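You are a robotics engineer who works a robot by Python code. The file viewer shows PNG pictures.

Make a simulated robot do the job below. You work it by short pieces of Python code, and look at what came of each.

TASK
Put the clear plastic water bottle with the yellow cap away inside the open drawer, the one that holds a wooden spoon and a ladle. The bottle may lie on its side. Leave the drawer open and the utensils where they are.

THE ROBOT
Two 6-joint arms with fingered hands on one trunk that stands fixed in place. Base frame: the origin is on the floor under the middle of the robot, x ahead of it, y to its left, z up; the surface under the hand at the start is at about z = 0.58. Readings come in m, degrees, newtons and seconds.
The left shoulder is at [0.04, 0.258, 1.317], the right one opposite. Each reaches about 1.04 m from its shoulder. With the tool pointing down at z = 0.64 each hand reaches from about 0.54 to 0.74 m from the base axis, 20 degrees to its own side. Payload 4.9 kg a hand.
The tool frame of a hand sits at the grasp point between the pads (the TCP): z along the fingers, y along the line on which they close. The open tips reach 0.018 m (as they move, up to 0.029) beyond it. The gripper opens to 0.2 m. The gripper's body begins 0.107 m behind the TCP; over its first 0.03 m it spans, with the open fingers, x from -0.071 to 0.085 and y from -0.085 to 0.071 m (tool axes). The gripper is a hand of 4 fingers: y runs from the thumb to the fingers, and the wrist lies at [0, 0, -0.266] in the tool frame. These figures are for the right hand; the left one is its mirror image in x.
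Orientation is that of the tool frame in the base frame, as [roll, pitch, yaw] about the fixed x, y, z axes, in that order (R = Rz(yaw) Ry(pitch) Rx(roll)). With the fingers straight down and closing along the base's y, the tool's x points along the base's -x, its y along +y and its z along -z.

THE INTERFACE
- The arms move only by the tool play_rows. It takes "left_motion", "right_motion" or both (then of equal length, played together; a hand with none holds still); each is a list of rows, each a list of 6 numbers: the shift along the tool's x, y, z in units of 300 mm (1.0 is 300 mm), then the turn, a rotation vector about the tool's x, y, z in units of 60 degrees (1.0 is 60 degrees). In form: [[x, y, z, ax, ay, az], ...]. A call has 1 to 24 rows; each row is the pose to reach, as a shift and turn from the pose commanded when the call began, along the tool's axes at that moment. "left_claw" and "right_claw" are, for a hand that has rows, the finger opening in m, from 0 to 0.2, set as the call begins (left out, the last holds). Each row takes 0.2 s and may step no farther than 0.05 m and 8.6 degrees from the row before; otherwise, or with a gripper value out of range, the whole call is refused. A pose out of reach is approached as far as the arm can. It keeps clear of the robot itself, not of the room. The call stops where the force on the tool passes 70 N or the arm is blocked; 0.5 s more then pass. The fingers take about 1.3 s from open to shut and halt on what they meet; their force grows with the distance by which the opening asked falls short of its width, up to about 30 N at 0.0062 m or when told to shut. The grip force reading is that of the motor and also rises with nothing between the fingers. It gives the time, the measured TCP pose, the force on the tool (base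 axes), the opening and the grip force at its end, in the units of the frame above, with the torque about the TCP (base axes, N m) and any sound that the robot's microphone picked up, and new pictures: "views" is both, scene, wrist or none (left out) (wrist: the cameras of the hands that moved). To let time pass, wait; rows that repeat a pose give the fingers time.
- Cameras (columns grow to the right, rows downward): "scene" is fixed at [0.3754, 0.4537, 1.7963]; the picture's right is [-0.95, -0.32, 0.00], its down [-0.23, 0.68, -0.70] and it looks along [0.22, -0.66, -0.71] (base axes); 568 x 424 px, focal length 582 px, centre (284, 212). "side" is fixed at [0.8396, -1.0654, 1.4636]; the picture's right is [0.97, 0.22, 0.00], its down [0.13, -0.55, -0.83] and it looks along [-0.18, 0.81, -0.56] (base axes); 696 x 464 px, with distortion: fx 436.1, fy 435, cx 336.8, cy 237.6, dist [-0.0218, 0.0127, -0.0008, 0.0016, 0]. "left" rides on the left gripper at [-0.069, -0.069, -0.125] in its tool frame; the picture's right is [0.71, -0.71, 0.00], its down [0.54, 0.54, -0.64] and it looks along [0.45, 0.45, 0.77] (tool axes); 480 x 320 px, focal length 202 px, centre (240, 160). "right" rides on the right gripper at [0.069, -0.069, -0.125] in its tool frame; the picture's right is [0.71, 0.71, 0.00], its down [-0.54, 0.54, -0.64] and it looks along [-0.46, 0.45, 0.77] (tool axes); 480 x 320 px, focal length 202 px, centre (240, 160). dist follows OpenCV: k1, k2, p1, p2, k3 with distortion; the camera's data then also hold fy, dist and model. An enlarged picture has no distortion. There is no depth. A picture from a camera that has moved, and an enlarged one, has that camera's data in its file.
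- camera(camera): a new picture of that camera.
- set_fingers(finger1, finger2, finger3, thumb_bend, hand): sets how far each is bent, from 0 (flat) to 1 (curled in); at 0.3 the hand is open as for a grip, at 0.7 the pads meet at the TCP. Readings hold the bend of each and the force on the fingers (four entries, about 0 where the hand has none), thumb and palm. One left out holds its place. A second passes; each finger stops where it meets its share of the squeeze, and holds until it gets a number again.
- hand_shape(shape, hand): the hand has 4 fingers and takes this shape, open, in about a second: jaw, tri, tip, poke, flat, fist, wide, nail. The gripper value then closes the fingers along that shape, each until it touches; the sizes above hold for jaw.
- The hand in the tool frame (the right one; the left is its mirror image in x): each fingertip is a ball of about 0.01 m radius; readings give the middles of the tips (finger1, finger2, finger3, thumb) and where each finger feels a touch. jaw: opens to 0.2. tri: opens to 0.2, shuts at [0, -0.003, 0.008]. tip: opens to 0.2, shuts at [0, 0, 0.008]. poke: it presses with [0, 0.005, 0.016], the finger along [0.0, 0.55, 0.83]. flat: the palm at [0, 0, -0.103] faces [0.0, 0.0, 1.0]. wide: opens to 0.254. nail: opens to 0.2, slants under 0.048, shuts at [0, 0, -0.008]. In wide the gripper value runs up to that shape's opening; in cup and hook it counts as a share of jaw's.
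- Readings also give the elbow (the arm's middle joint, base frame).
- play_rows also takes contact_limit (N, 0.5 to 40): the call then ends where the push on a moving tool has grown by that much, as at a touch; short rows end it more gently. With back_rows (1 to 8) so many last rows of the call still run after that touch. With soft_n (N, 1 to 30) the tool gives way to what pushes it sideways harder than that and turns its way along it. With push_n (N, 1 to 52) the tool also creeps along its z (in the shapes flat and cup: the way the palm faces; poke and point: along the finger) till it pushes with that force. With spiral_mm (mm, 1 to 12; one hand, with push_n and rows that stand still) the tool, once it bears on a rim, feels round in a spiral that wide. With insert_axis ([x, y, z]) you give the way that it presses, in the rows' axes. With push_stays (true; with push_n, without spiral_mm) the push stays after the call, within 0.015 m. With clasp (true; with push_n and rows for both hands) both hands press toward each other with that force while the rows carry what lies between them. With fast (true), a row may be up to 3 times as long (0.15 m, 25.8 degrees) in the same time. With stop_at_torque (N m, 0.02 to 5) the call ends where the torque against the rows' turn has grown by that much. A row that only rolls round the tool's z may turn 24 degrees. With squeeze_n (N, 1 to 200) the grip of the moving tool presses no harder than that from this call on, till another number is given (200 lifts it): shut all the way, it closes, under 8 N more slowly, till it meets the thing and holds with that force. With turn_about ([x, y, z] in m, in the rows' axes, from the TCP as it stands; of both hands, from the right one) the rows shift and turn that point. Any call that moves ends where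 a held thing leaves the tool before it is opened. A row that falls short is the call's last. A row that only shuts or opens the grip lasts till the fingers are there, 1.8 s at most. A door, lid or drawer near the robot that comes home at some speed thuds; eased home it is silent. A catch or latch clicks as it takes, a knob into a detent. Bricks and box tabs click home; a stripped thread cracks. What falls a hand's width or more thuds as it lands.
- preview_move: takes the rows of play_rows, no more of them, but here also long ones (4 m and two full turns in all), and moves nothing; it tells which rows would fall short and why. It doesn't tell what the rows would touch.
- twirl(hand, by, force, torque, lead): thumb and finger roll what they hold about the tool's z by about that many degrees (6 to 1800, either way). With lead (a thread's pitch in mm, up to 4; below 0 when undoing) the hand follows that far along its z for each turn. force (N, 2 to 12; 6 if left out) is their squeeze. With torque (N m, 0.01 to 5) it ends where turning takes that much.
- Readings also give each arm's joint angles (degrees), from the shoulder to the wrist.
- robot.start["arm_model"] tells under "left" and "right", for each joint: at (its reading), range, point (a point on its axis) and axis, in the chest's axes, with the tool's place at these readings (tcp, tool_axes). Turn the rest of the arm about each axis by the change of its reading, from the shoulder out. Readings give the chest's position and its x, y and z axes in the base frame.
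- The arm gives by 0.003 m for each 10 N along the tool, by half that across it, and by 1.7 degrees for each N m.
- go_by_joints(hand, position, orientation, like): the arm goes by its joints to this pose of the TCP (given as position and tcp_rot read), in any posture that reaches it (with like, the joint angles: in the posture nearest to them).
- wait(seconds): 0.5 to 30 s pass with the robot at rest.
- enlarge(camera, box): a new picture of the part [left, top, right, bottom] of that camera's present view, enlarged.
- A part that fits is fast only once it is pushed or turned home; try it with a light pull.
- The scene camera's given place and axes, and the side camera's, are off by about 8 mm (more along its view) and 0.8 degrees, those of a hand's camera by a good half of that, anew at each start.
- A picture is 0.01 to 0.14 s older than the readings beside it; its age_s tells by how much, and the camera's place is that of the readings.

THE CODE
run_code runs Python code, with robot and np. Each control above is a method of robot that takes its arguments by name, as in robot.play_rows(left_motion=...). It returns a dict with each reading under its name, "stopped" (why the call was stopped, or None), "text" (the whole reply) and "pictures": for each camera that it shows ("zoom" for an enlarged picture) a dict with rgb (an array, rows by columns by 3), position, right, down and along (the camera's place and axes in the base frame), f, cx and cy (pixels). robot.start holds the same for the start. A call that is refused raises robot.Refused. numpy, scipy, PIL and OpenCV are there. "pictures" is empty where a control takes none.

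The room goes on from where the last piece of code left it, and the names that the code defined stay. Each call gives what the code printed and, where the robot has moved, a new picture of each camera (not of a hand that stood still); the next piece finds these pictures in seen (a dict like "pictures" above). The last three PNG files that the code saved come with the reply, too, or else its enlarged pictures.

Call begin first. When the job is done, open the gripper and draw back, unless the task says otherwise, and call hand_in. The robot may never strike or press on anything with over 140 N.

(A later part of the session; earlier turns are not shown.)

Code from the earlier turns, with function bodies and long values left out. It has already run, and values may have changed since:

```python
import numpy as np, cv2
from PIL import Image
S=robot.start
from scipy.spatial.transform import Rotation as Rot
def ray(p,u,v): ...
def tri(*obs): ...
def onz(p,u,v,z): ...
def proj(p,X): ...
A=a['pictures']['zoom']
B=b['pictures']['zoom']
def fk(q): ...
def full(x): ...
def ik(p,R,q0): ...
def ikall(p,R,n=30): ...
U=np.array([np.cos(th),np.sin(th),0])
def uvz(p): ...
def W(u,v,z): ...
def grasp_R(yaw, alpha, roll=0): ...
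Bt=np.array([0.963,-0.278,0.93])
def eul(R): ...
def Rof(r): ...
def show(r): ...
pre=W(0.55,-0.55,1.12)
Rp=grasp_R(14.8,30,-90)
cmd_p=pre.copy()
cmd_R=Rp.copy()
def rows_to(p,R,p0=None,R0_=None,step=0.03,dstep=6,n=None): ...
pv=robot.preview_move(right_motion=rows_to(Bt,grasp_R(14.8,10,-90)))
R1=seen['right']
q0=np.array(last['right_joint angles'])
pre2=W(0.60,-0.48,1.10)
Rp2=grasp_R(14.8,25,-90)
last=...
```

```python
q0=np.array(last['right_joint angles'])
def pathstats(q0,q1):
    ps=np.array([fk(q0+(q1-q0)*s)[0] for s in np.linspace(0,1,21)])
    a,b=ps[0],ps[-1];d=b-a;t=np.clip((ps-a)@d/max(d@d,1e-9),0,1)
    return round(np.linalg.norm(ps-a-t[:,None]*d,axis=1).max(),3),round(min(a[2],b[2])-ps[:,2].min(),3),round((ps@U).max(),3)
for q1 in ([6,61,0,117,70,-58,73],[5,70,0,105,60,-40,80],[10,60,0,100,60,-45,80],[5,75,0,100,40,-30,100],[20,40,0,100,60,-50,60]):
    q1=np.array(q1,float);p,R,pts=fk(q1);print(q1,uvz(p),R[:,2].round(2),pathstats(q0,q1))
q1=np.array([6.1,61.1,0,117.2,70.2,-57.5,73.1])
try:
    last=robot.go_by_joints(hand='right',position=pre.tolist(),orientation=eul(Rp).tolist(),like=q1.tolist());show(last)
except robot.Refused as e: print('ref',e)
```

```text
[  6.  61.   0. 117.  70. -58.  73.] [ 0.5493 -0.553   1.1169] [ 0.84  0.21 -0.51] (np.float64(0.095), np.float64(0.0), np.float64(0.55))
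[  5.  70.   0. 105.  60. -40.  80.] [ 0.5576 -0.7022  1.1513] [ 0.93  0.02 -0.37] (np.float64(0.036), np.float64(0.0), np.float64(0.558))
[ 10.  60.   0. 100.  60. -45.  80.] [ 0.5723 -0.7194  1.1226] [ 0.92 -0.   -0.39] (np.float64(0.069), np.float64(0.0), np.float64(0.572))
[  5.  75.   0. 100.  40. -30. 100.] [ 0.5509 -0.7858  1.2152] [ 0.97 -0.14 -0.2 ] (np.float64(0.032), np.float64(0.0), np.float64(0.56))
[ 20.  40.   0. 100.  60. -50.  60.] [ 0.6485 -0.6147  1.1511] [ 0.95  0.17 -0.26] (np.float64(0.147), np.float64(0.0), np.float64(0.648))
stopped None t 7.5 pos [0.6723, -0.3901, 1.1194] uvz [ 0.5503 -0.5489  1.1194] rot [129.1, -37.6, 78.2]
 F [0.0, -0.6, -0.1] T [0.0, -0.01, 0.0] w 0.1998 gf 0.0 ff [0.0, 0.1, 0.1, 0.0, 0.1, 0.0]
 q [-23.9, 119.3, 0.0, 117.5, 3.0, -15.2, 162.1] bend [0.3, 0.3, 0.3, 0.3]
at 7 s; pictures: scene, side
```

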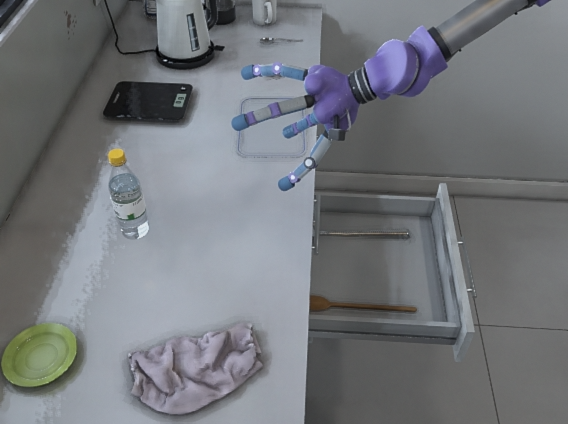

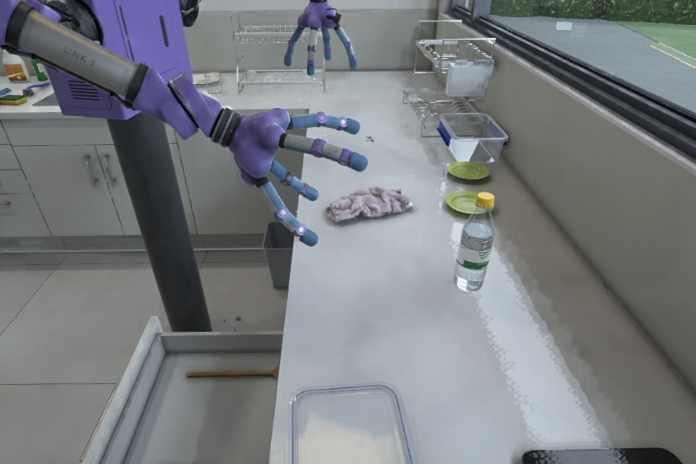

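```python
q0=np.array(last['right_joint angles'])
q1=np.array([0,72,0,100,55,-40,95.]);p,R,pts=fk(q1)
R=Rot.from_matrix(R).as_matrix()
print(uvz(p),R[:,2].round(2),pathstats(q0,q1))
for q in ikall(p,R,20): print(q.round(0),pathstats(q0,q))
try:
    last=robot.go_by_joints(hand='right',position=p.tolist(),orientation=eul(R).tolist(),like=q1.tolist());show(last);cmd_p=p.copy();cmd_R=R.copy()
    print(last['text'][:200])
except robot.Refused as e: print('ref',e)
```

```text
[ 0.525  -0.7678  1.0911] [ 0.88 -0.12 -0.46] (np.float64(0.066), np.float64(0.0), np.float64(0.555))
[-27. 108.   0. 100.  13. -19. 162.] (np.float64(0.014), np.float64(0.0), np.float64(0.553))
[  0.  72.   0. 100.  55. -40.  95.] (np.float64(0.066), np.float64(0.0), np.float64(0.555))
[  -0.   72.    0.  100. -146.   40. -106.] (np.float64(0.045), np.float64(0.0), np.float64(0.557))
stopped None t 10.7 pos [0.7034, -0.6075, 1.0908] uvz [ 0.5249 -0.767   1.0908] rot [130.5, -45.8, 51.1]
 F [0.3, -0.6, -0.3] T [0.02, 0.01, -0.01] w 0.1998 gf 0.0 ff [0.0, 0.0, 0.0, 0.0, 0.1, 0.0]
 q [-27.1, 107.7, 0.0, 100.3, 12.0, -19.4, 162.5] bend [0.3, 0.3, 0.3, 0.3]
time: 10.7
left_position: [0.4431, 0.4067, 1.1404]
left_tcp_rot: [180.0, 0.1, -179.9]
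left_contact_force: [0.4, 0.1, -1.3]
left_ft_torque: [-0.01, 0.02, 0.03]
left_grip_width: 0.2001
left_finger_force
at 11 s; pictures: scene, right, side
```

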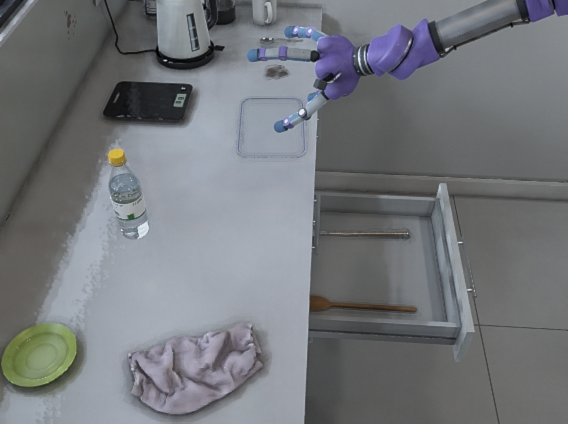

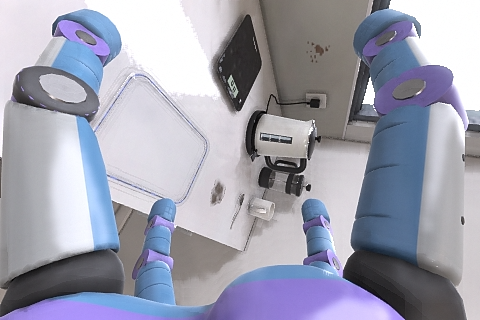

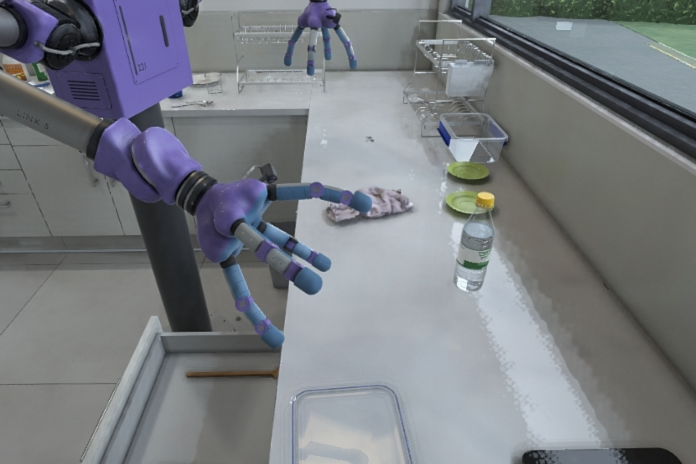

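```python
print(robot.go_by_joints.__doc__)
def prev(p,R,n=12):
    t=robot.preview_move(right_motion=rows_to(p,R,n=n))['text'];return t.split('\n')[0]
for name,p,R in (('pre2',pre2,Rp2),('grasp',Bt,grasp_R(14.8,10,-90)),('grasp0',Bt,grasp_R(14.8,10,0)),('mid',W(0.72,-0.51,1.0),grasp_R(14.8,15,-90)),('place',W(0.26,-0.655,0.605),grasp_R(14.8,100,-90)),('place2',W(0.3,-0.655,0.605),grasp_R(14.8,90,-90))):
    print(name,prev(p,R))
```

```text
None
pre2 right hand would fall short: row 4, 5, 6, 7, 8, 9, 10, 11, 12 (row 4: joint 6 at its end (1 is at the shoulder); short by 0.027 m and 2.0 degrees; another posture of the arm reaches the last pose)
grasp right hand would fall short: row 1, 2, 3, 4, 5, 6, 7, 8, 9, 10, 11, 12 (row 1: joint 6 at its end (1 is at the shoulder); short by 0.029 m and 2.0 degrees; another posture of the arm reaches the last pose)
grasp0 right hand would fall short: row 1, 2, 3, 4, 5, 6, 7, 8, 9, 10, 11, 12 (row 1: joint 6 at its end (1 is at the shoulder); short by 0.029 m and 5.0 degrees; another posture of the arm reaches the last pose)
mid right hand would fall short: row 1, 2, 3, 4, 5, 6, 7, 8, 9, 10, 11, 12 (row 1: joint 6 at its end (1 is at the shoulder); short by 0.016 m and 1.0 degrees; another posture of the arm reaches the last pose)
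place right hand would fall short: row 9, 10, 11, 12 (row 9: joint 1 at its end (1 is at the shoulder); short by 0.048 m and 7.0 degrees; another posture of the arm reaches the last pose)
place2 right hand would fall short: row 8, 9, 10, 11, 12 (row 8: the arm can't take that pose from this posture; short by 0.031 m and 4.0 degrees; another posture of the arm reaches the last pose)
at 11 s; pictures: scene, side
```

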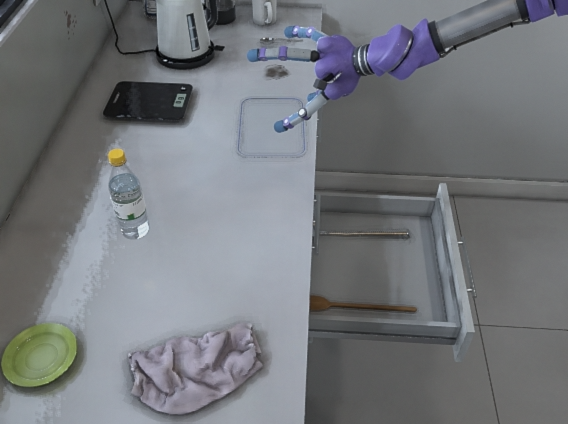

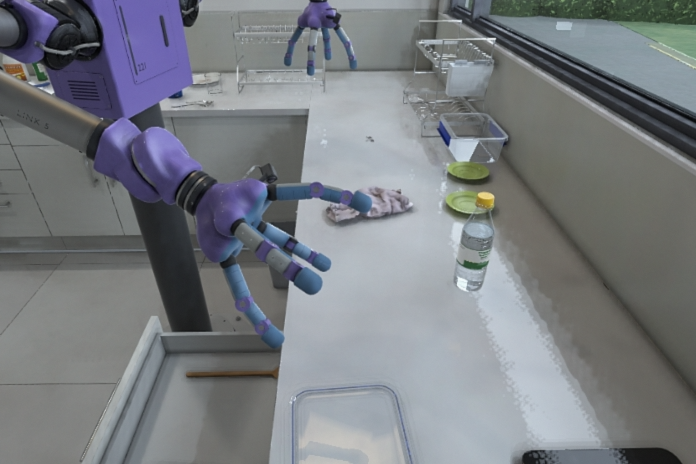

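```python
q0=np.array(last['right_joint angles'])
rng=np.random.default_rng(1);c=[]
for k in range(2500):
    q1=np.array([rng.uniform(-10,50),rng.uniform(12,30),0,rng.uniform(70,125),rng.uniform(-20,100),rng.uniform(-90,-15),rng.uniform(30,140)])
    p,R,pts=fk(q1);w=uvz(p)
    if not(0.35<w[0]<0.64 and 1.1<w[2]<1.35 and -0.75<w[1]<-0.35): continue
    st=pathstats(q0,q1)
    if st[1]<0.02 and st[2]<0.66: c.append((st[0],q1,w,R[:,2],st))
c.sort(key=lambda x:x[0]);print(len(c))
for x in c[:10]: print(x[1].round(0),x[2],x[3].round(2),x[4])
```

```text
125
[ 14.  27.   0. 115.  -2. -43.  88.] [ 0.6125 -0.5966  1.2407] [ 0.97 -0.21  0.12] (np.float64(0.012), np.float64(0.0), np.float64(0.612))
[ 17.  19.   0. 113. -14. -42.  40.] [ 0.6167 -0.5927  1.2664] [ 0.93 -0.29  0.2 ] (np.float64(0.013), np.float64(0.0), np.float64(0.617))
[ 17.  23.   0. 108. -19. -27.  51.] [ 0.6355 -0.5973  1.2746] [ 0.93 -0.18  0.31] (np.float64(0.013), np.float64(0.0), np.float64(0.635))
[ 23.  16.   0. 124.  -4. -66.  53.] [ 0.5724 -0.5752  1.337 ] [ 0.91 -0.39  0.13] (np.float64(0.015), np.float64(0.0), np.float64(0.574))
[ 13.  25.   0. 118. -17. -60. 133.] [ 0.5528 -0.6474  1.2489] [ 0.85 -0.51  0.12] (np.float64(0.016), np.float64(0.0), np.float64(0.553))
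[ 15.  22.   0. 112. -16. -49. 103.] [ 0.5989 -0.6328  1.2247] [ 0.91 -0.4   0.12] (np.float64(0.016), np.float64(0.0), np.float64(0.599))
[ 22.  12.   0. 122.   3. -67.  58.] [ 0.6008 -0.5472  1.2976] [ 0.95 -0.3   0.02] (np.float64(0.016), np.float64(0.0), np.float64(0.601))
[ 21.  21.   0. 122. -14. -69.  58.] [ 0.5389 -0.6296  1.3376] [ 0.82 -0.55  0.17] (np.float64(0.016), np.float64(0.0), np.float64(0.546))
[ 19.  30.   0. 117.  33. -60. 104.] [ 0.6275 -0.5412  1.2247] [ 0.99  0.01 -0.14] (np.float64(0.016), np.float64(0.0), np.float64(0.627))
[ 17.  23.   0. 120.  16. -64. 104.] [ 0.6082 -0.5565  1.2213] [ 0.98 -0.18 -0.1 ] (np.float64(0.017), np.float64(0.0), np.float64(0.608))
at 11 s; pictures: none, as the robot has not moved
```

```python
for q1 in ([15,27,0,116,20,-55,95],[19,30,0,117,33,-60,104],[14,27,0,115,-2,-43,88],[17,23,0,120,16,-64,104]):
    q1=np.array(q1,float);p,R,pts=fk(q1);R=Rot.from_matrix(R).as_matrix();print(q1,uvz(p),pathstats(q0,q1))
    try:
        last=robot.go_by_joints(hand='right',position=p.tolist(),orientation=eul(R).tolist(),like=q1.tolist());show(last);cmd_p=p.copy();cmd_R=R.copy();break
    except robot.Refused as e: print('ref',e)
```

```text
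[ 15.  27.   0. 116.  20. -55.  95.] [ 0.6222 -0.5651  1.1989] (np.float64(0.017), np.float64(0.0), np.float64(0.622))
ref it found no way there; nothing moved
[ 19.  30.   0. 117.  33. -60. 104.] [ 0.6272 -0.5446  1.2317] (np.float64(0.017), np.float64(0.0), np.float64(0.627))
ref it found no way there; nothing moved
[ 14.  27.   0. 115.  -2. -43.  88.] [ 0.6108 -0.5951  1.2459] (np.float64(0.013), np.float64(0.0), np.float64(0.611))
ref it found no way there; nothing moved
[ 17.  23.   0. 120.  16. -64. 104.] [ 0.6081 -0.5579  1.2282] (np.float64(0.016), np.float64(0.0), np.float64(0.608))
ref it found no way there; nothing moved
at 11 s; pictures: scene, side
```

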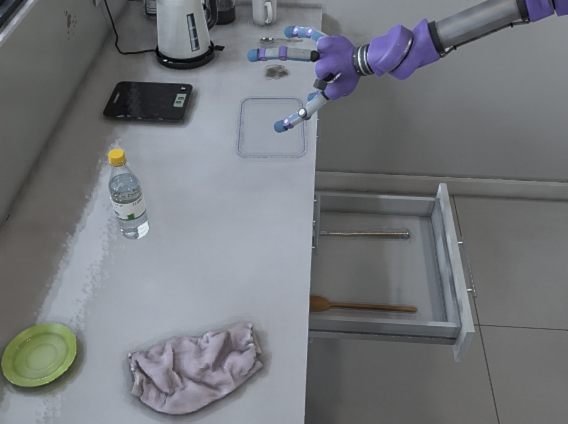

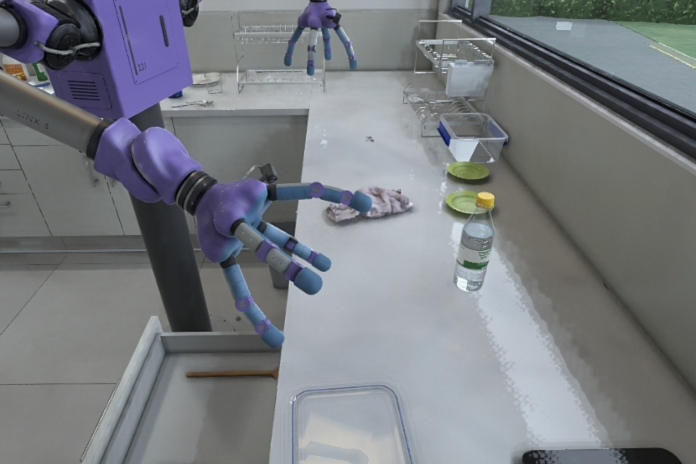

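```python
def move(p,R,step=0.03,dstep=6,n=None,hold=0,quiet=False,**kw):
    global cmd_p,cmd_R,last
    rows=rows_to(p,R,step=step,dstep=dstep,n=n);rows+= [rows[-1]]*hold
    assert len(rows)<=24,len(rows)
    last=robot.play_rows(right_motion=rows,**kw)
    if last['stopped'] is None and np.linalg.norm(np.array(last['right_position'])-p)<0.006: cmd_p=np.array(p,float);cmd_R=R.copy()
    else:
        print('!! short/stop:',last['text'][:300].split('left_position')[0]);cmd_p=np.array(last['right_position']);cmd_R=Rof(last)
    if not quiet: show(last)
    return last
Rz=lambda a: Rot.from_euler('z',a,degrees=True).as_matrix()
move(cmd_p+[0,0,0.05],cmd_R@Rz(-70))
q=np.array(last['right_joint angles'])
qq=q.copy();qq[1]=90;print('wrist y now/boundary',fk(q)[2][5],fk(qq)[2][5])
for dy in (-0.008,-0.005,-0.004):
    move(cmd_p+[0,dy,0],cmd_R,quiet=True);print(last['right_position'],last['right_joint angles'])
```

```text
stopped None t 13.6 pos [0.7056, -0.6091, 1.1393] uvz [ 0.5266 -0.7691  1.1393] rot [118.2, 15.0, 90.3]
 F [0.0, 0.5, 0.4] T [0.0, -0.01, 0.01] w 0.1998 gf 0.0 ff [0.0, 0.0, 0.1, 0.0, 0.0, 0.0]
 q [-15.6, 101.2, 0.0, 101.6, 45.8, -23.7, 54.6] bend [0.3, 0.3, 0.3, 0.3]
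wrist y now/boundary [ 0.46946168 -0.57615462  1.26197395] [ 0.45246555 -0.58233427  1.20110978]
[0.7043, -0.6166, 1.1416] [-14.7, 99.9, 0.0, 100.6, 48.7, -23.6, 50.4]
[0.7033, -0.6216, 1.1401] [-13.6, 98.3, 0.0, 100.2, 51.3, -24.2, 46.6]
[0.7029, -0.624, 1.1408] [-12.9, 97.3, 0.0, 99.8, 53.0, -24.5, 43.9]
at 15 s; pictures: scene, right, side
```

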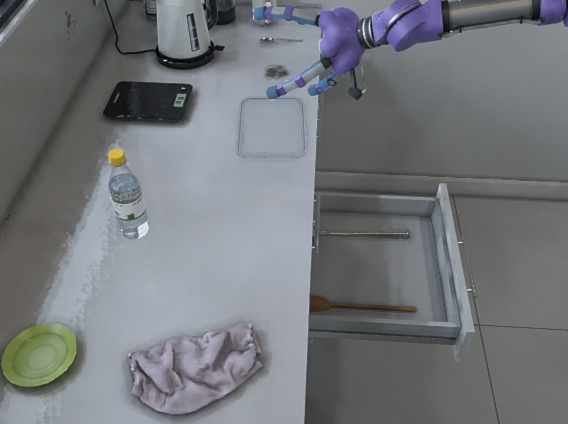

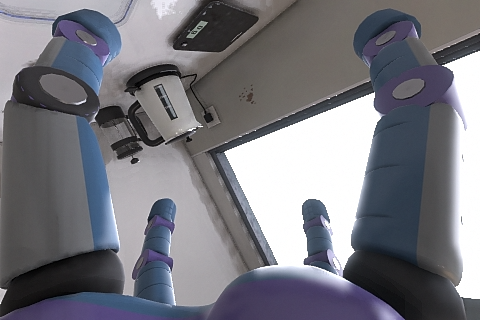

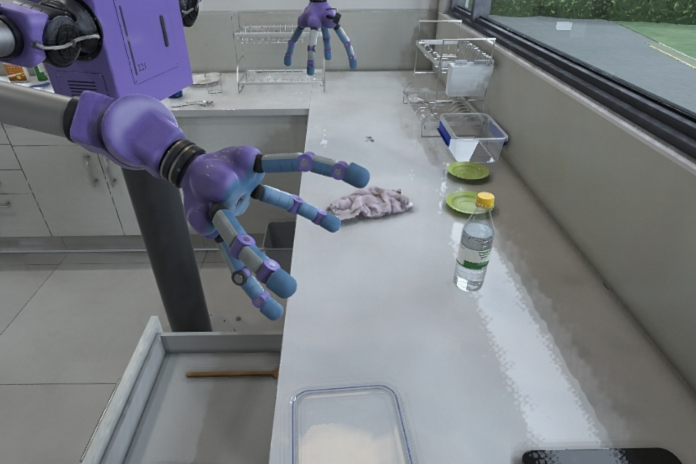

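```python
def joint_rows(qa,qb,n):
    pa,Ra,_=fk(qa);rows=[]
    # correct the small model offset with the measured pose
    off=np.array(last['right_position'])-pa
    for s in np.arange(1,n+1)/n:
        p,R,_=fk(qa+(qb-qa)*s);p=p+off;R=Rot.from_matrix(R).as_matrix()
        rows.append(np.r_[cmd_R.T@(p-cmd_p)/0.3,Rot.from_matrix(cmd_R.T@R).as_rotvec(degrees=True)/60].tolist())
    return rows,p,R
def jmove(qb,n):
    global last,cmd_p,cmd_R
    qa=np.array(last['right_joint angles']);rows,p,R=joint_rows(qa,np.array(qb,float),n)
    print('target',uvz(p),R[:,2].round(2))
    last=robot.play_rows(right_motion=rows);cmd_p=p;cmd_R=R;show(last)
q=np.array(last['right_joint angles']);q[0]+=15
jmove(q,8)
q=np.array(last['right_joint angles']);q[1]=72
print(uvz(fk(q)[0]))
if fk(q)[0][2]>1.08: jmove(q,6)
```

```text
target [ 0.5424 -0.7887  1.3184] [ 0.97 -0.12 -0.22]
stopped None t 17.7 pos [0.7248, -0.6249, 1.3168] uvz [ 0.5411 -0.7893  1.3168] rot [103.0, 14.2, 86.2]
 F [-0.1, 0.1, 0.2] T [0.04, 0.01, -0.02] w 0.1998 gf 0.0 ff [0.1, 0.0, 0.0, 0.0, 0.1, 0.0]
 q [4.0, 94.8, 0.0, 100.0, 55.6, -26.8, 40.2] bend [0.3, 0.3, 0.3, 0.3]
[ 0.5617 -0.745   1.178 ]
target [ 0.5626 -0.746   1.1786] [ 0.97  0.   -0.24]
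stopped None t 18.4 pos [0.7266, -0.6236, 1.2985] uvz [ 0.5432 -0.7885  1.2985] rot [103.4, 11.6, 86.6]
 F [0.7, -0.6, 0.7] T [0.03, -0.02, 0.05] w 0.1998 gf 0.3 ff [0.0, 0.1, 0.0, 0.1, 0.0, 0.0]
 q [3.3, 93.0, 0.0, 99.8, 55.5, -25.8, 40.6] bend [0.3, 0.3, 0.3, 0.3]
at 18 s; pictures: scene, right, side
```

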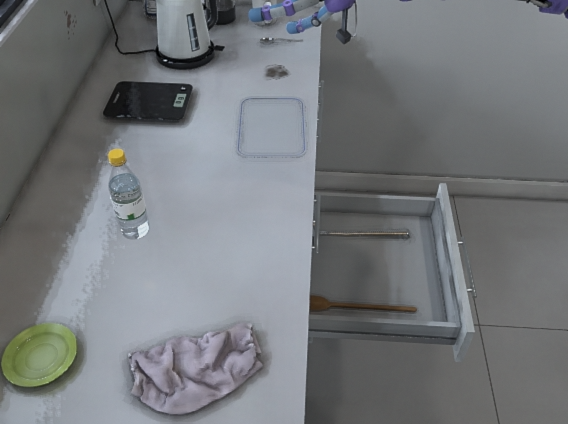

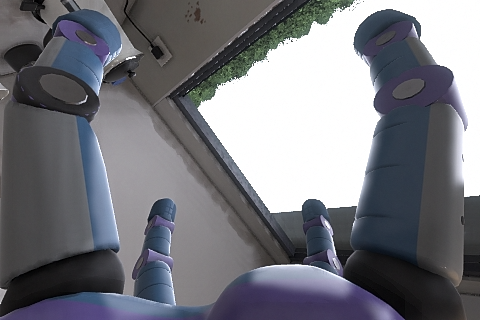

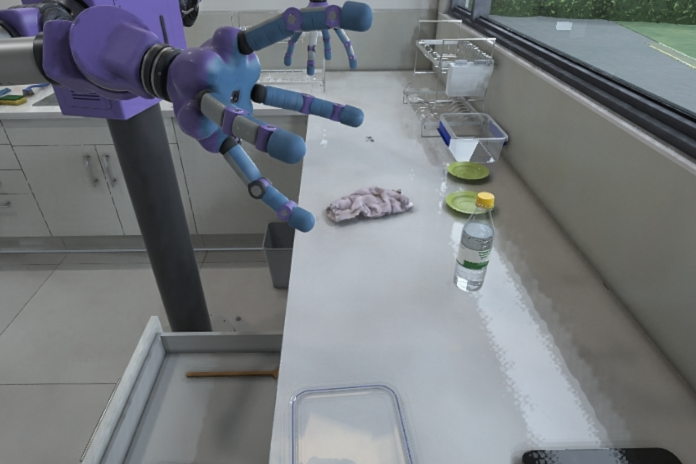

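```python
print(last['text']);print([k for k in last])
```

```text
time: 18.4
left_position: [0.443, 0.4065, 1.1405]
left_tcp_rot: [180.0, 0.1, -179.9]
left_contact_force: [-0.3, -0.6, 0.6]
left_ft_torque: [0.0, -0.02, -0.02]
left_grip_width: 0.2001
left_finger_force: 0.1
left_shape: jaw
left_bend: [0.3, 0.3, 0.3, 0.3]
left_finger forces: [0.0, 0.0, 0.0, 0.0, 0.0, 0.1]
left_fingertips: [[-0.1099, 0.0004, 0.0084], [0.0007, 0.1095, 0.008], [0.1097, 0.0003, 0.0081], [0.0001, -0.1098, 0.0081]]
left_joint angles: [-6.4, 132.0, 0.0, 120.7, -76.4, 75.8, -86.4]
left_elbow: [0.0994, 0.5365, 1.5616]
right_position: [0.7266, -0.6236, 1.2985]
right_tcp_rot: [103.4, 11.6, 86.6]
right_contact_force: [0.7, -0.6, 0.7]
right_ft_torque: [0.03, -0.02, 0.05]
right_grip_width: 0.1998
right_finger_force: 0.3
right_shape: jaw
right_bend: [0.3, 0.3, 0.3, 0.3]
right_finger forces: [0.0, 0.1, 0.0, 0.1, 0.0, 0.0]
right_fingertips: [[0.1084, 0.0006, 0.0075], [-0.0003, 0.109, 0.0083], [-0.1088, 0.0002, 0.0085], [-0.0003, -0.1103, 0.0078]]
right_joint angles: [3.3, 93.0, 0.0, 99.8, 55.5, -25.8, 40.6]
right_elbow: [0.0704, -0.6323, 1.3366]
right hand out of reach, approached as far as the arm can: row 1 (row 1: the arm can't take that pose from this posture; short by 0.006 m and 1.0 degrees)
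right joints allow a turn about the tool's z of: [140.0, -210.0]
chest position: [-0.0008, 0.0011, 1.3166]
chest axes: [[1.0, 0.0, 0.0], [0.0, 1.0, 0.0], [0.0, 0.0, 1.0]]
['stopped', 'text', 'time', 'left_position', 'left_tcp_rot', 'left_contact_force', 'left_ft_torque', 'left_grip_width', 'left_finger_force', 'left_shape', 'left_bend', 'left_finger forces', 'left_fingertips', 'left_joint angles', 'left_elbow', 'right_position', 'right_tcp_rot', 'right_contact_force', 'right_ft_torque', 'right_grip_width', 'right_finger_force', 'right_shape', 'right_bend', 'right_finger forces', 'right_fingertips', 'right_joint angles', 'right_elbow', 'right hand out of reach, approached as far as the arm can', "right joints allow a turn about the tool's z of", 'chest position', 'chest axes', 'pictures']
at 18 s; pictures: none, as the robot has not moved
```

```python
cmd_p=np.array(last['right_position']);cmd_R=Rof(last)
q0=np.array(last['right_joint angles'])
for q1 in ([30,28,0,105,55,-50,50],[25,50,0,100,55,-35,45]):
    q1=np.array(q1,float);p,R,pts=fk(q1);R=Rot.from_matrix(R).as_matrix();print(q1,uvz(p),R[:,2].round(2),pathstats(q0,q1))
    if p[2]<1.2: continue
    try:
        last=robot.go_by_joints(hand='right',position=p.tolist(),orientation=eul(R).tolist(),like=q1.tolist());show(last);cmd_p=p.copy();cmd_R=R.copy();break
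    except robot.Refused as e: print('ref',e)
```

```text
[ 30.  28.   0. 105.  55. -50.  50.] [ 0.687  -0.5223  1.2996] [0.97 0.26 0.  ] (np.float64(0.052), np.float64(0.051), np.float64(0.687))
ref it found no way there; nothing moved
[ 25.  50.   0. 100.  55. -35.  45.] [ 0.6335 -0.6766  1.308 ] [1.   0.08 0.02] (np.float64(0.015), np.float64(0.011), np.float64(0.633))
stopped None t 21.1 pos [0.7853, -0.4922, 1.3089] uvz [ 0.6335 -0.6765  1.3089] rot [88.9, -29.2, 95.4]
 F [0.1, -0.3, -0.2] T [-0.02, -0.04, -0.01] w 0.1998 gf 0.1 ff [0.0, 0.0, 0.1, 0.0, 0.0, 0.0]
 q [-28.2, 130.0, 0.0, 100.2, 122.4, 41.5, 11.8] bend [0.3, 0.3, 0.3, 0.3]
at 21 s; pictures: scene, right, side
```

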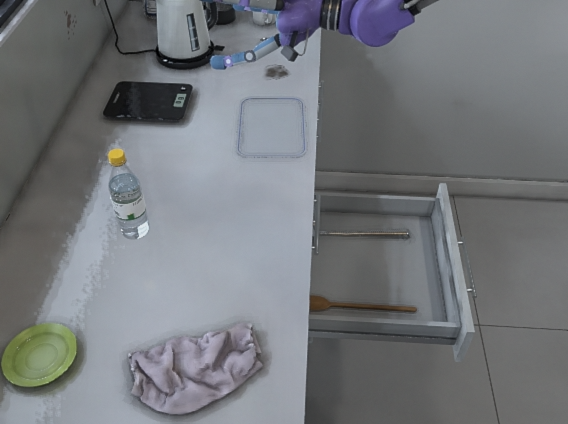

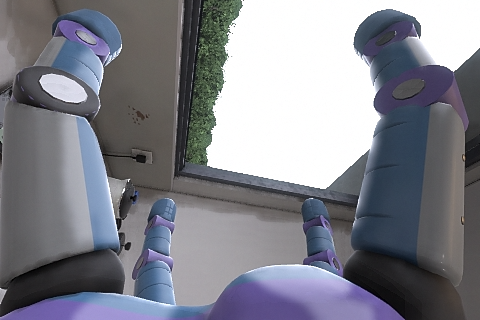

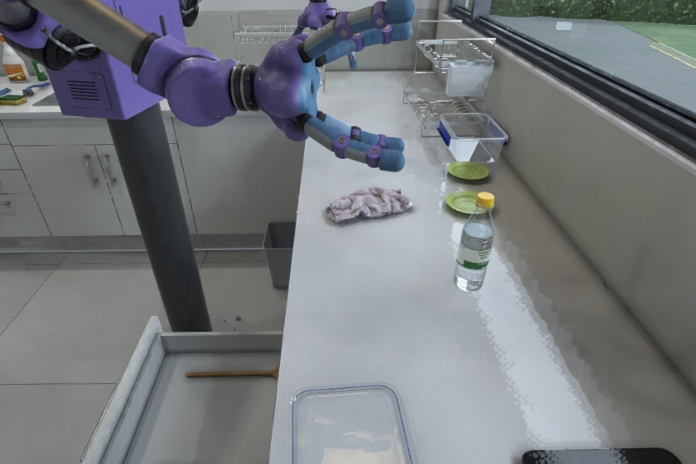

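```python
print([k for k in dir(robot) if not k.startswith('_')])
def prev(p,R,n=12):
    t=robot.preview_move(right_motion=rows_to(p,R,n=n))['text'];return t.split('\n')[0]
print('far',prev(np.array([1.3,-0.3,1.0]),grasp_R(0,10,-90)))
for q1 in ([46,7,0,33,101,-24,-43],[40,0,0,60,50,-40,20],[30,-10,0,80,50,-40,20],[30,20,0,80,50,-40,20],[30,30,0,80,50,-40,20],[-40,50,0,100,50,-40,20],[-45,70,0,100,50,-40,20]):
    p,R,_=fk(np.array(q1,float));R=Rot.from_matrix(R).as_matrix()
    print(q1,p.round(2),prev(p,R))
print(S['text'])
```

```text
['Refused', 'start']
far right hand would fall short: row 2, 3, 4, 5, 6, 7, 8, 9, 10, 11, 12 (row 2: joint 2 at its end (1 is at the shoulder); short by 0.019 m and 1.0 degrees; no clear posture reaches the last pose from here)
[46, 7, 0, 33, 101, -24, -43] [ 0.96 -0.28  0.93] right hand would fall short: row 4, 5, 6, 7, 8, 9, 10, 11, 12 (row 4: joint 2 at its end (1 is at the shoulder); short by 0.031 m and 1.0 degrees; another posture of the arm reaches the last pose)
[40, 0, 0, 60, 50, -40, 20] [ 0.94 -0.16  1.01] right hand would fall short: row 3, 4, 5, 6, 7, 8, 9, 10, 11, 12 (row 3: joint 2 at its end (1 is at the shoulder); short by 0.005 m and 0.0 degrees; another posture of the arm reaches the last pose)
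[30, -10, 0, 80, 50, -40, 20] [ 0.87 -0.05  1.1 ] right hand would fall short: row 3, 4, 5, 6, 7, 8, 9, 10, 11, 12 (row 3: joint 2 at its end (1 is at the shoulder); short by 0.006 m and 0.0 degrees; another posture of the arm reaches the last pose)
[30, 20, 0, 80, 50, -40, 20] [ 0.88 -0.38  1.09] right hand would fall short: row 7, 8, 9, 10, 11, 12 (row 7: joint 2 at its end (1 is at the shoulder); short by 0.024 m and 1.0 degrees; another posture of the arm reaches the last pose)
[30, 30, 0, 80, 50, -40, 20] [ 0.87 -0.49  1.11] right hand would fall short: row 11, 12 (row 11: joint 2 at its end (1 is at the shoulder); short by 0.019 m and 1.0 degrees; another posture of the arm reaches the last pose)
[-40, 50, 0, 100, 50, -40, 20] [ 0.33 -0.51  0.63] right hand would fall short: row 3, 4, 5, 6, 7, 8, 9, 10, 11, 12 (row 3: joint 4 at its end (1 is at the shoulder); short by 0.07 m and 6.0 degrees; another posture of the arm reaches the last pose)
[-45, 70, 0, 100, 50, -40, 20] [ 0.35 -0.61  0.68] right hand would fall short: row 2, 3, 4, 5, 6, 7, 8, 9, 10, 11, 12 (row 2: joint 4 at its end (1 is at the shoulder); short by 0.01 m and 1.0 degrees; another posture of the arm reaches the last pose)
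time: 0.0
left_position: [0.443, 0.4065, 1.1405]
left_tcp_rot: [180.0, 0.1, -179.9]
left_contact_force: [0.4, -0.2, -0.1]
left_ft_torque: [0.0, 0.01, 0.01]
left_grip_width: 0.2
left_finger_force: 0.0
left_shape: jaw
left_bend: [0.3, 0.3, 0.3, 0.3]
left_finger forces: [0.0, 0.1, 0.0, 0.1, 0.0, 0.1]
left_fingertips: [[-0.1099, 0.0004, 0.0084], [0.0007, 0.1095, 0.008], [0.1097, 0.0003, 0.0081], [0.0001, -0.1098, 0.0081]]
left_joint angles: [-6.4, 132.0, 0.0, 120.7, -76.4, 75.8, -86.4]
left_elbow: [0.101, 0.5342, 1.5614]
right_position: [0.4918, -0.559, 1.1393]
right_tcp_rot: [179.9, 0.0, 150.4]
right_contact_force: [-0.3, 0.6, -0.2]
right_ft_torque: [-0.01, -0.02, 0.03]
right_grip_width: 0.1998
right_finger_force: 0.2
right_shape: jaw
right_bend: [0.3, 0.3, 0.3, 0.3]
right_finger forces: [0.0, 0.0, 0.0, 0.0, 0.1, 0.0]
right_fingertips: [[0.1084, 0.0006, 0.0075], [-0.0003, 0.109, 0.0083], [-0.1088, 0.0002, 0.0085], [-0.0003, -0.1103, 0.0078]]
right_joint angles: [-9.6, 118.4, 0.0, 99.1, 143.6, -90.8, -25.1]
right_elbow: [0.1, -0.5851, 1.4835]
chest position: [-0.0008, 0.0011, 1.3166]
chest axes: [[1.0, 0.0, 0.0], [0.0, 1.0, 0.0], [0.0, 0.0, 1.0]]
at 21 s; pictures: scene, side
```

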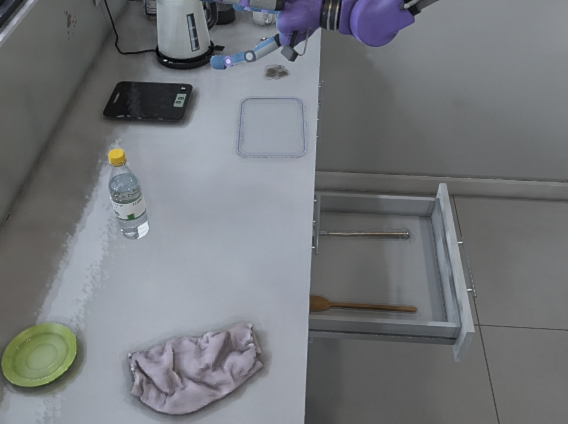

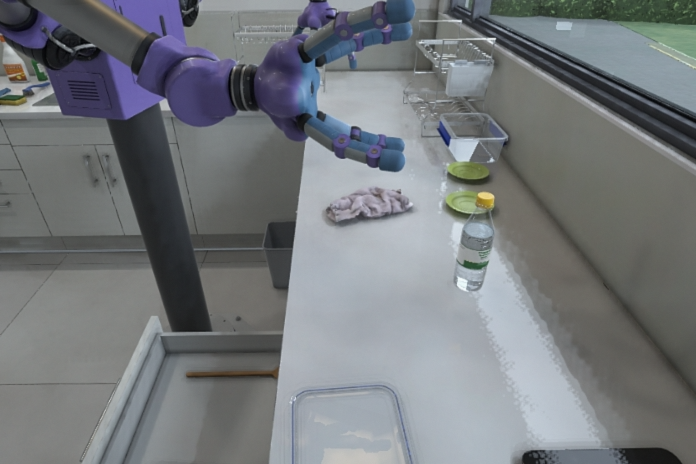

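```python
q0=np.array(last['right_joint angles'])
rng=np.random.default_rng(2);c=[]
for k in range(4000):
    q1=np.array([rng.uniform(20,70),rng.uniform(15,30),0,rng.uniform(55,110),rng.uniform(-20,120),rng.uniform(-125,-50),rng.uniform(0,60)])
    p,R,pts=fk(q1);w=uvz(p)
    if not(0.3<w[0]<0.62 and 1.06<w[2]<1.35 and -0.8<w[1]<-0.35 and pts[3][2]>p[2]+0.03): continue
    st=pathstats(q0,q1)
    if st[1]<0.01 and st[2]<0.72: c.append((st[0],q1,w,R[:,2],st,pts[3]))
c.sort(key=lambda x:x[0]);print(len(c))
for x in c[:8]: print(x[1].round(0),x[2],x[3].round(2),x[4],x[5].round(2))
done=False
for x in c[:3]:
    if x[0]>0.17: break
    q1=x[1];p,R,pts=fk(q1);R=Rot.from_matrix(R).as_matrix()
    for kw in ({'like':q1.round(1).tolist()},{}):
        try:
            last=robot.go_by_joints(hand='right',position=p.tolist(),orientation=eul(R).tolist(),**kw);show(last);cmd_p=p.copy();cmd_R=R.copy();done=True;print(kw);break
        except robot.Refused as e: print('ref',e)
    if done: break
```

```text
0
at 21 s; pictures: none, as the robot has not moved
```

```python
for wx,wy,wz in ((0.62,-0.50,1.30),(0.66,-0.55,1.28),(0.68,-0.5,1.3),(0.60,-0.55,1.30)):
  for yaw in (0,90,180,270):
    R=grasp_R(14.8,90,yaw);p=np.array([wx,wy,wz-0.266])
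    print(p.round(3),uvz(p),yaw,[(q.round(0).astype(int).tolist(),round(fk(q)[2][3][2],2),[float(s) for s in pathstats(q0,q)]) for q in ikall(p,R,14)])
```

```text
[ 0.62  -0.5    1.034] [ 0.4717 -0.6418  1.034 ] 0 []
[ 0.62  -0.5    1.034] [ 0.4717 -0.6418  1.034 ] 90 []
[ 0.62  -0.5    1.034] [ 0.4717 -0.6418  1.034 ] 180 []
[ 0.62  -0.5    1.034] [ 0.4717 -0.6418  1.034 ] 270 []
[ 0.66  -0.55   1.014] [ 0.4976 -0.7003  1.014 ] 0 [([49, 31, 0, 64, 134, 157, -142], np.float64(1.13), [0.56, 0.008, 0.633])]
[ 0.66  -0.55   1.014] [ 0.4976 -0.7003  1.014 ] 90 [([49, 31, 0, 64, 134, 157, -52], np.float64(1.13), [0.56, 0.008, 0.633]), ([49, 31, 0, 64, 90, -157, -96], np.float64(1.13), [0.175, 0.015, 0.633])]
[ 0.66  -0.55   1.014] [ 0.4976 -0.7003  1.014 ] 180 [([49, 31, 0, 64, 134, 157, 38], np.float64(1.13), [0.56, 0.008, 0.633]), ([49, 31, 0, 64, 90, -157, -6], np.float64(1.13), [0.175, 0.015, 0.633])]
[ 0.66  -0.55   1.014] [ 0.4976 -0.7003  1.014 ] 270 [([49, 31, 0, 64, 134, 157, 128], np.float64(1.13), [0.56, 0.008, 0.633]), ([49, 31, 0, 64, 90, -157, 84], np.float64(1.13), [0.175, 0.015, 0.633])]
[ 0.68  -0.5    1.034] [ 0.5297 -0.6571  1.034 ] 0 []
[ 0.68  -0.5    1.034] [ 0.5297 -0.6571  1.034 ] 90 []
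[ 0.68  -0.5    1.034] [ 0.5297 -0.6571  1.034 ] 180 []
[ 0.68  -0.5    1.034] [ 0.5297 -0.6571  1.034 ] 270 []
[ 0.6   -0.55   1.034] [ 0.4396 -0.685   1.034 ] 0 [([-43, 142, 0, 80, -51, 64, -85], np.float64(1.51), [0.165, 0.0, 0.646])]
[ 0.6   -0.55   1.034] [ 0.4396 -0.685   1.034 ] 90 [([-43, 142, 0, 80, -51, 64, 5], np.float64(1.51), [0.165, 0.0, 0.646])]
[ 0.6   -0.55   1.034] [ 0.4396 -0.685   1.034 ] 180 [([-43, 142, 0, 80, 164, -64, -50], np.float64(1.51), [0.078, 0.0, 0.636]), ([-43, 142, 0, 80, -51, 64, 95], np.float64(1.51), [0.165, 0.0, 0.646])]
[ 0.6   -0.55   1.034] [ 0.4396 -0.685   1.034 ] 270 []
at 21 s; pictures: none, as the robot has not moved
```

```python
q0=np.array(last['right_joint angles'])
def qrows(qs):
    off=np.array(last['right_position'])-fk(np.array(last['right_joint angles']))[0];rows=[]
    for q in qs:
        p,R,_=fk(np.array(q,float));R=Rot.from_matrix(R).as_matrix()
        rows.append(np.r_[cmd_R.T@(p+off-cmd_p)/0.3,Rot.from_matrix(cmd_R.T@R).as_rotvec(degrees=True)/60].tolist())
    return rows
def lin(a,b,n): a=np.array(a,float);b=np.array(b,float);return [a+(b-a)*s for s in np.arange(1,n+1)/n]
def pv(qs): return robot.preview_move(right_motion=qrows(qs))['text'].split('\n')[0]
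for j2 in (78,84,88):
    p,R,_=fk(np.array([-65,j2,0,100,50,-60,20.]));R=Rot.from_matrix(R).as_matrix();print(j2,prev(p,R)[-70:])
for e in (100,60,130):
  for n in (2,4,10):
    a=[0,100,0,e,122,60,12];b=[0,80,0,e,122,60,12];c_=[20,20,0,e,122,60,12]
    print(e,n,pv(lin(q0,a,5)+lin(a,b,n)+lin(b,c_,8)))
```

```text
78  m and 10.0 degrees; another posture of the arm reaches the last pose)
84 6 m and 9.0 degrees; another posture of the arm reaches the last pose)
88 1 m and 9.0 degrees; another posture of the arm reaches the last pose)
100 2 every row is in reach
100 4 every row is in reach
100 10 every row is in reach
60 2 right hand would fall short: row 6, 7 (row 6: the arm can't take that pose from this posture; short by 0.061 m and 5.0 degrees; another posture of the arm reaches the last pose)
60 4 right hand would fall short: row 7 (row 7: the arm can't take that pose from this posture; short by 0.045 m and 4.0 degrees; another posture of the arm reaches the last pose)
60 10 every row is in reach
130 2 every row is in reach
130 4 every row is in reach
130 10 every row is in reach
at 21 s; pictures: scene, side
```

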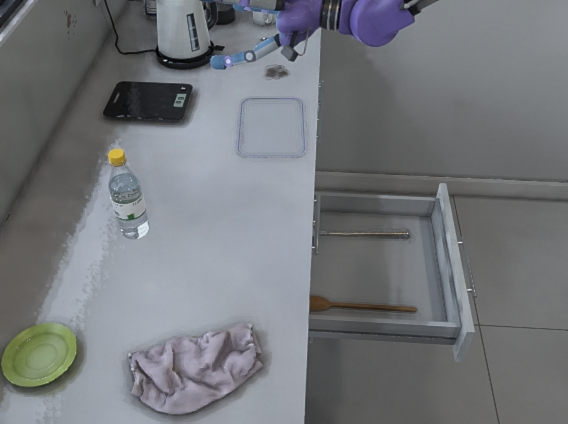

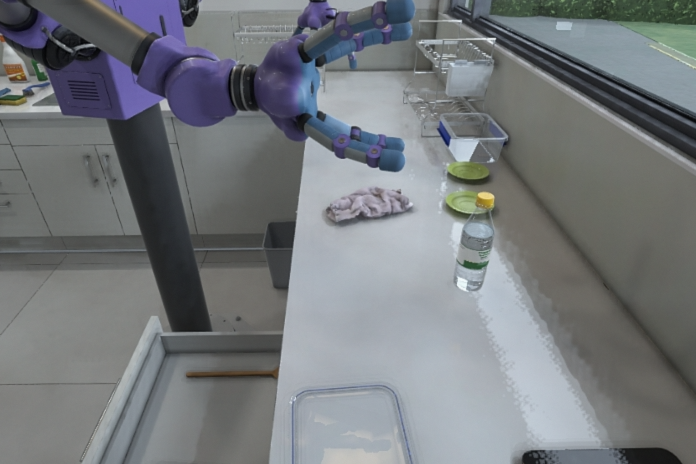

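```python
qa=np.array([4,106,0,112,50,-55,45.]);qb=np.array([4,74,0,112,50,-55,45.]);qc=np.array([15,30,0,116,52,-62,62.])
for q in [qa]+lin(qa,qb,3)+lin(qb,qc,3):
    p,R,pts=fk(q);print(q.round(0),uvz(p),R[:,2].round(2))
print(pathstats(q0,qa))
p,R,_=fk(qa);R=Rot.from_matrix(R).as_matrix()
last=robot.go_by_joints(hand='right',position=p.tolist(),orientation=eul(R).tolist(),like=qa.tolist());show(last);cmd_p=p.copy();cmd_R=R.copy()
qn=np.array(last['right_joint angles'])
for n in (4,6,10): print(n,pv(lin(qn,qb,n)+lin(qb,qc,10)))
```

```text
[  4. 106.   0. 112.  50. -55.  45.] [ 0.5016 -0.7627  1.3449] [ 0.88 -0.4  -0.27]
[  4.  95.   0. 112.  50. -55.  45.] [ 0.5083 -0.7551  1.2801] [ 0.88 -0.34 -0.33]
[  4.  85.   0. 112.  50. -55.  45.] [ 0.5178 -0.7359  1.2181] [ 0.88 -0.26 -0.39]
[  4.  74.   0. 112.  50. -55.  45.] [ 0.5299 -0.7058  1.1611] [ 0.89 -0.17 -0.43]
[  8.  59.   0. 113.  51. -57.  51.] [ 0.559  -0.6433  1.1368] [ 0.91 -0.04 -0.42]
[ 11.  45.   0. 115.  51. -60.  56.] [ 0.5931 -0.5676  1.1345] [ 0.93  0.1  -0.36]
[ 15.  30.   0. 116.  52. -62.  62.] [ 0.6258 -0.4836  1.1564] [ 0.93  0.24 -0.28]
(np.float64(0.088), np.float64(0.055), np.float64(0.633))
stopped None t 24.7 pos [0.6801, -0.6093, 1.346] uvz [ 0.5019 -0.7628  1.346 ] rot [112.4, 45.5, 81.7]
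 F [-0.1, -0.7, 1.4] T [0.02, 0.01, 0.01] w 0.1998 gf 0.1 ff [0.0, 0.1, 0.0, 0.0, 0.0, 0.0]
 q [4.2, 105.9, 0.0, 112.1, 50.5, -55.1, 44.8] bend [0.3, 0.3, 0.3, 0.3]
4 every row is in reach
6 every row is in reach
10 every row is in reach
at 25 s; pictures: scene, right, side
```

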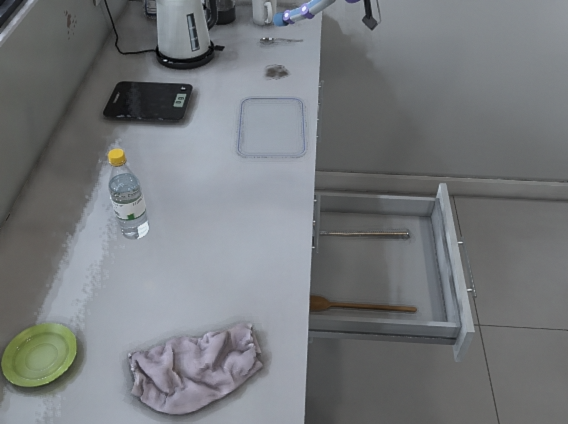

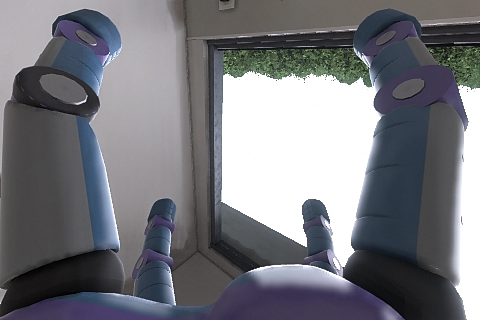

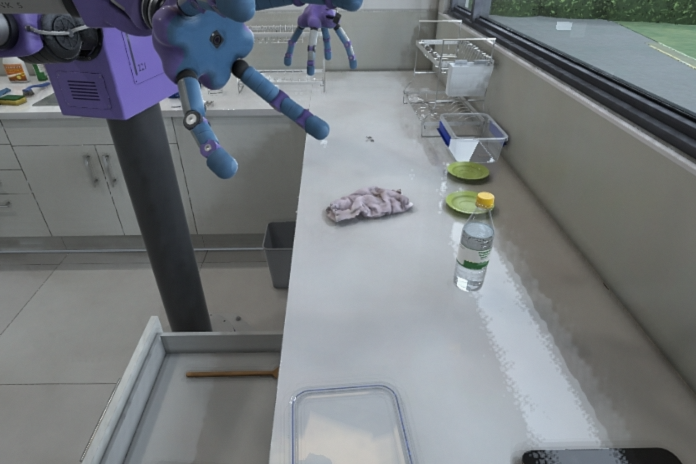

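```python
def qplay(qs):
    global last,cmd_p,cmd_R
    rows=qrows(qs);r=rows[-1]
    last=robot.play_rows(right_motion=rows)
    msgs=[l for l in last['text'].split('\n') if 'reach' in l or 'stopped' in l]
    print(msgs)
    if msgs: cmd_p=np.array(last['right_position']);cmd_R=Rof(last)
    else: cmd_p=cmd_p+cmd_R@np.array(r[:3])*0.3;cmd_R=cmd_R@Rot.from_rotvec(np.array(r[3:])*60,degrees=True).as_matrix()
    show(last)
qplay(lin(qn,qb,8))
```

```text
[]
stopped None t 26.7 pos [0.6941, -0.551, 1.1644] uvz [ 0.5303 -0.71    1.1644] rot [116.1, 13.8, 85.8]
 F [0.4, -0.8, 0.9] T [0.01, -0.01, -0.01] w 0.1998 gf 0.1 ff [0.1, 0.0, 0.0, 0.1, 0.0, 0.1]
 q [3.9, 74.8, 0.0, 111.8, 50.1, -54.5, 45.6] bend [0.3, 0.3, 0.3, 0.3]
at 27 s; pictures: scene, right, side
```

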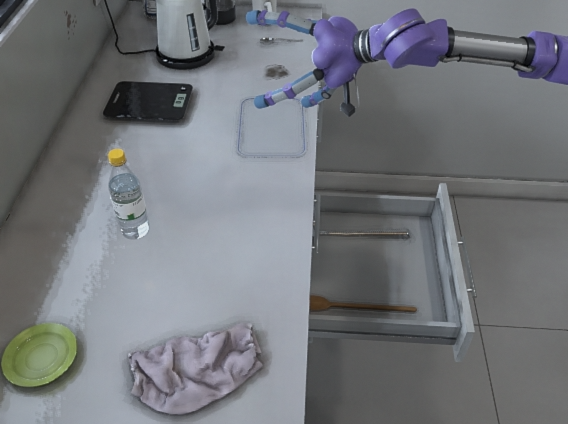

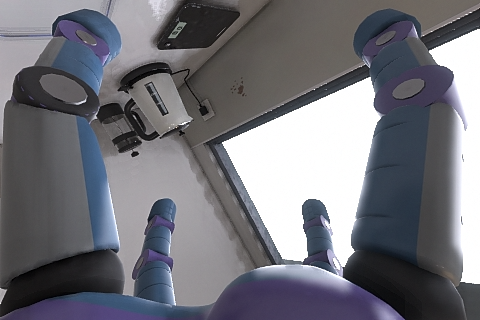

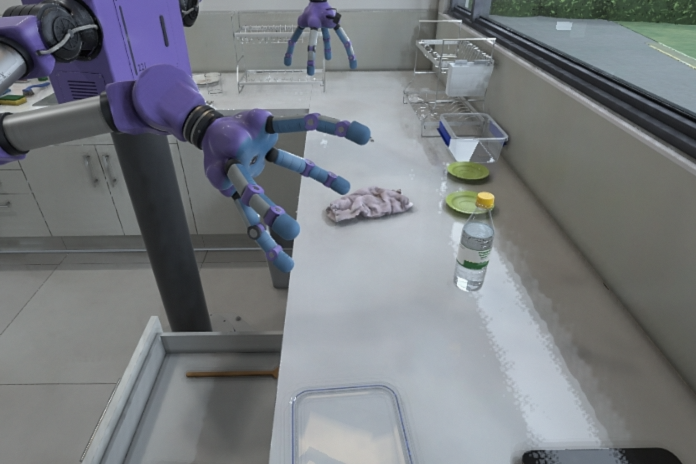

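```python
qplay(lin(last['right_joint angles'],qc,10))
move(W(0.64,-0.515,1.03),grasp_R(14.8,15,-90),hold=1)
print('grasp',prev(Bt,grasp_R(14.8,10,-90)))
print('place',prev(W(0.26,-0.655,0.605),grasp_R(14.8,100,-90)))
z1=robot.enlarge(camera='right',box=[150,0,390,160]);Z1=z1['pictures']['zoom'];Image.fromarray(Z1['rgb']).save('z1.png')
```

```text
[]
stopped None t 29.3 pos [0.7295, -0.3119, 1.1573] uvz [ 0.6256 -0.4879  1.1573] rot [111.9, -41.7, 89.5]
 F [-0.6, 0.6, 0.0] T [-0.02, 0.01, -0.01] w 0.1998 gf 0.0 ff [0.1, 0.1, 0.1, 0.0, 0.1, 0.0]
 q [14.9, 30.6, 0.0, 115.9, 52.3, -61.7, 62.1] bend [0.3, 0.3, 0.3, 0.3]
stopped None t 30.8 pos [0.749, -0.335, 1.0305] uvz [ 0.6386 -0.5152  1.0305] rot [110.9, -42.8, 90.3]
 F [-0.7, 0.1, -0.2] T [0.02, -0.01, -0.03] w 0.1998 gf 0.0 ff [0.1, 0.0, 0.0, 0.0, 0.0, 0.1]
 q [7.8, 27.1, 0.0, 103.5, 53.2, -41.7, 42.3] bend [0.3, 0.3, 0.3, 0.3]
grasp every row is in reach
place every row is in reach
at 31 s; pictures: scene, right, side, z1.png
```

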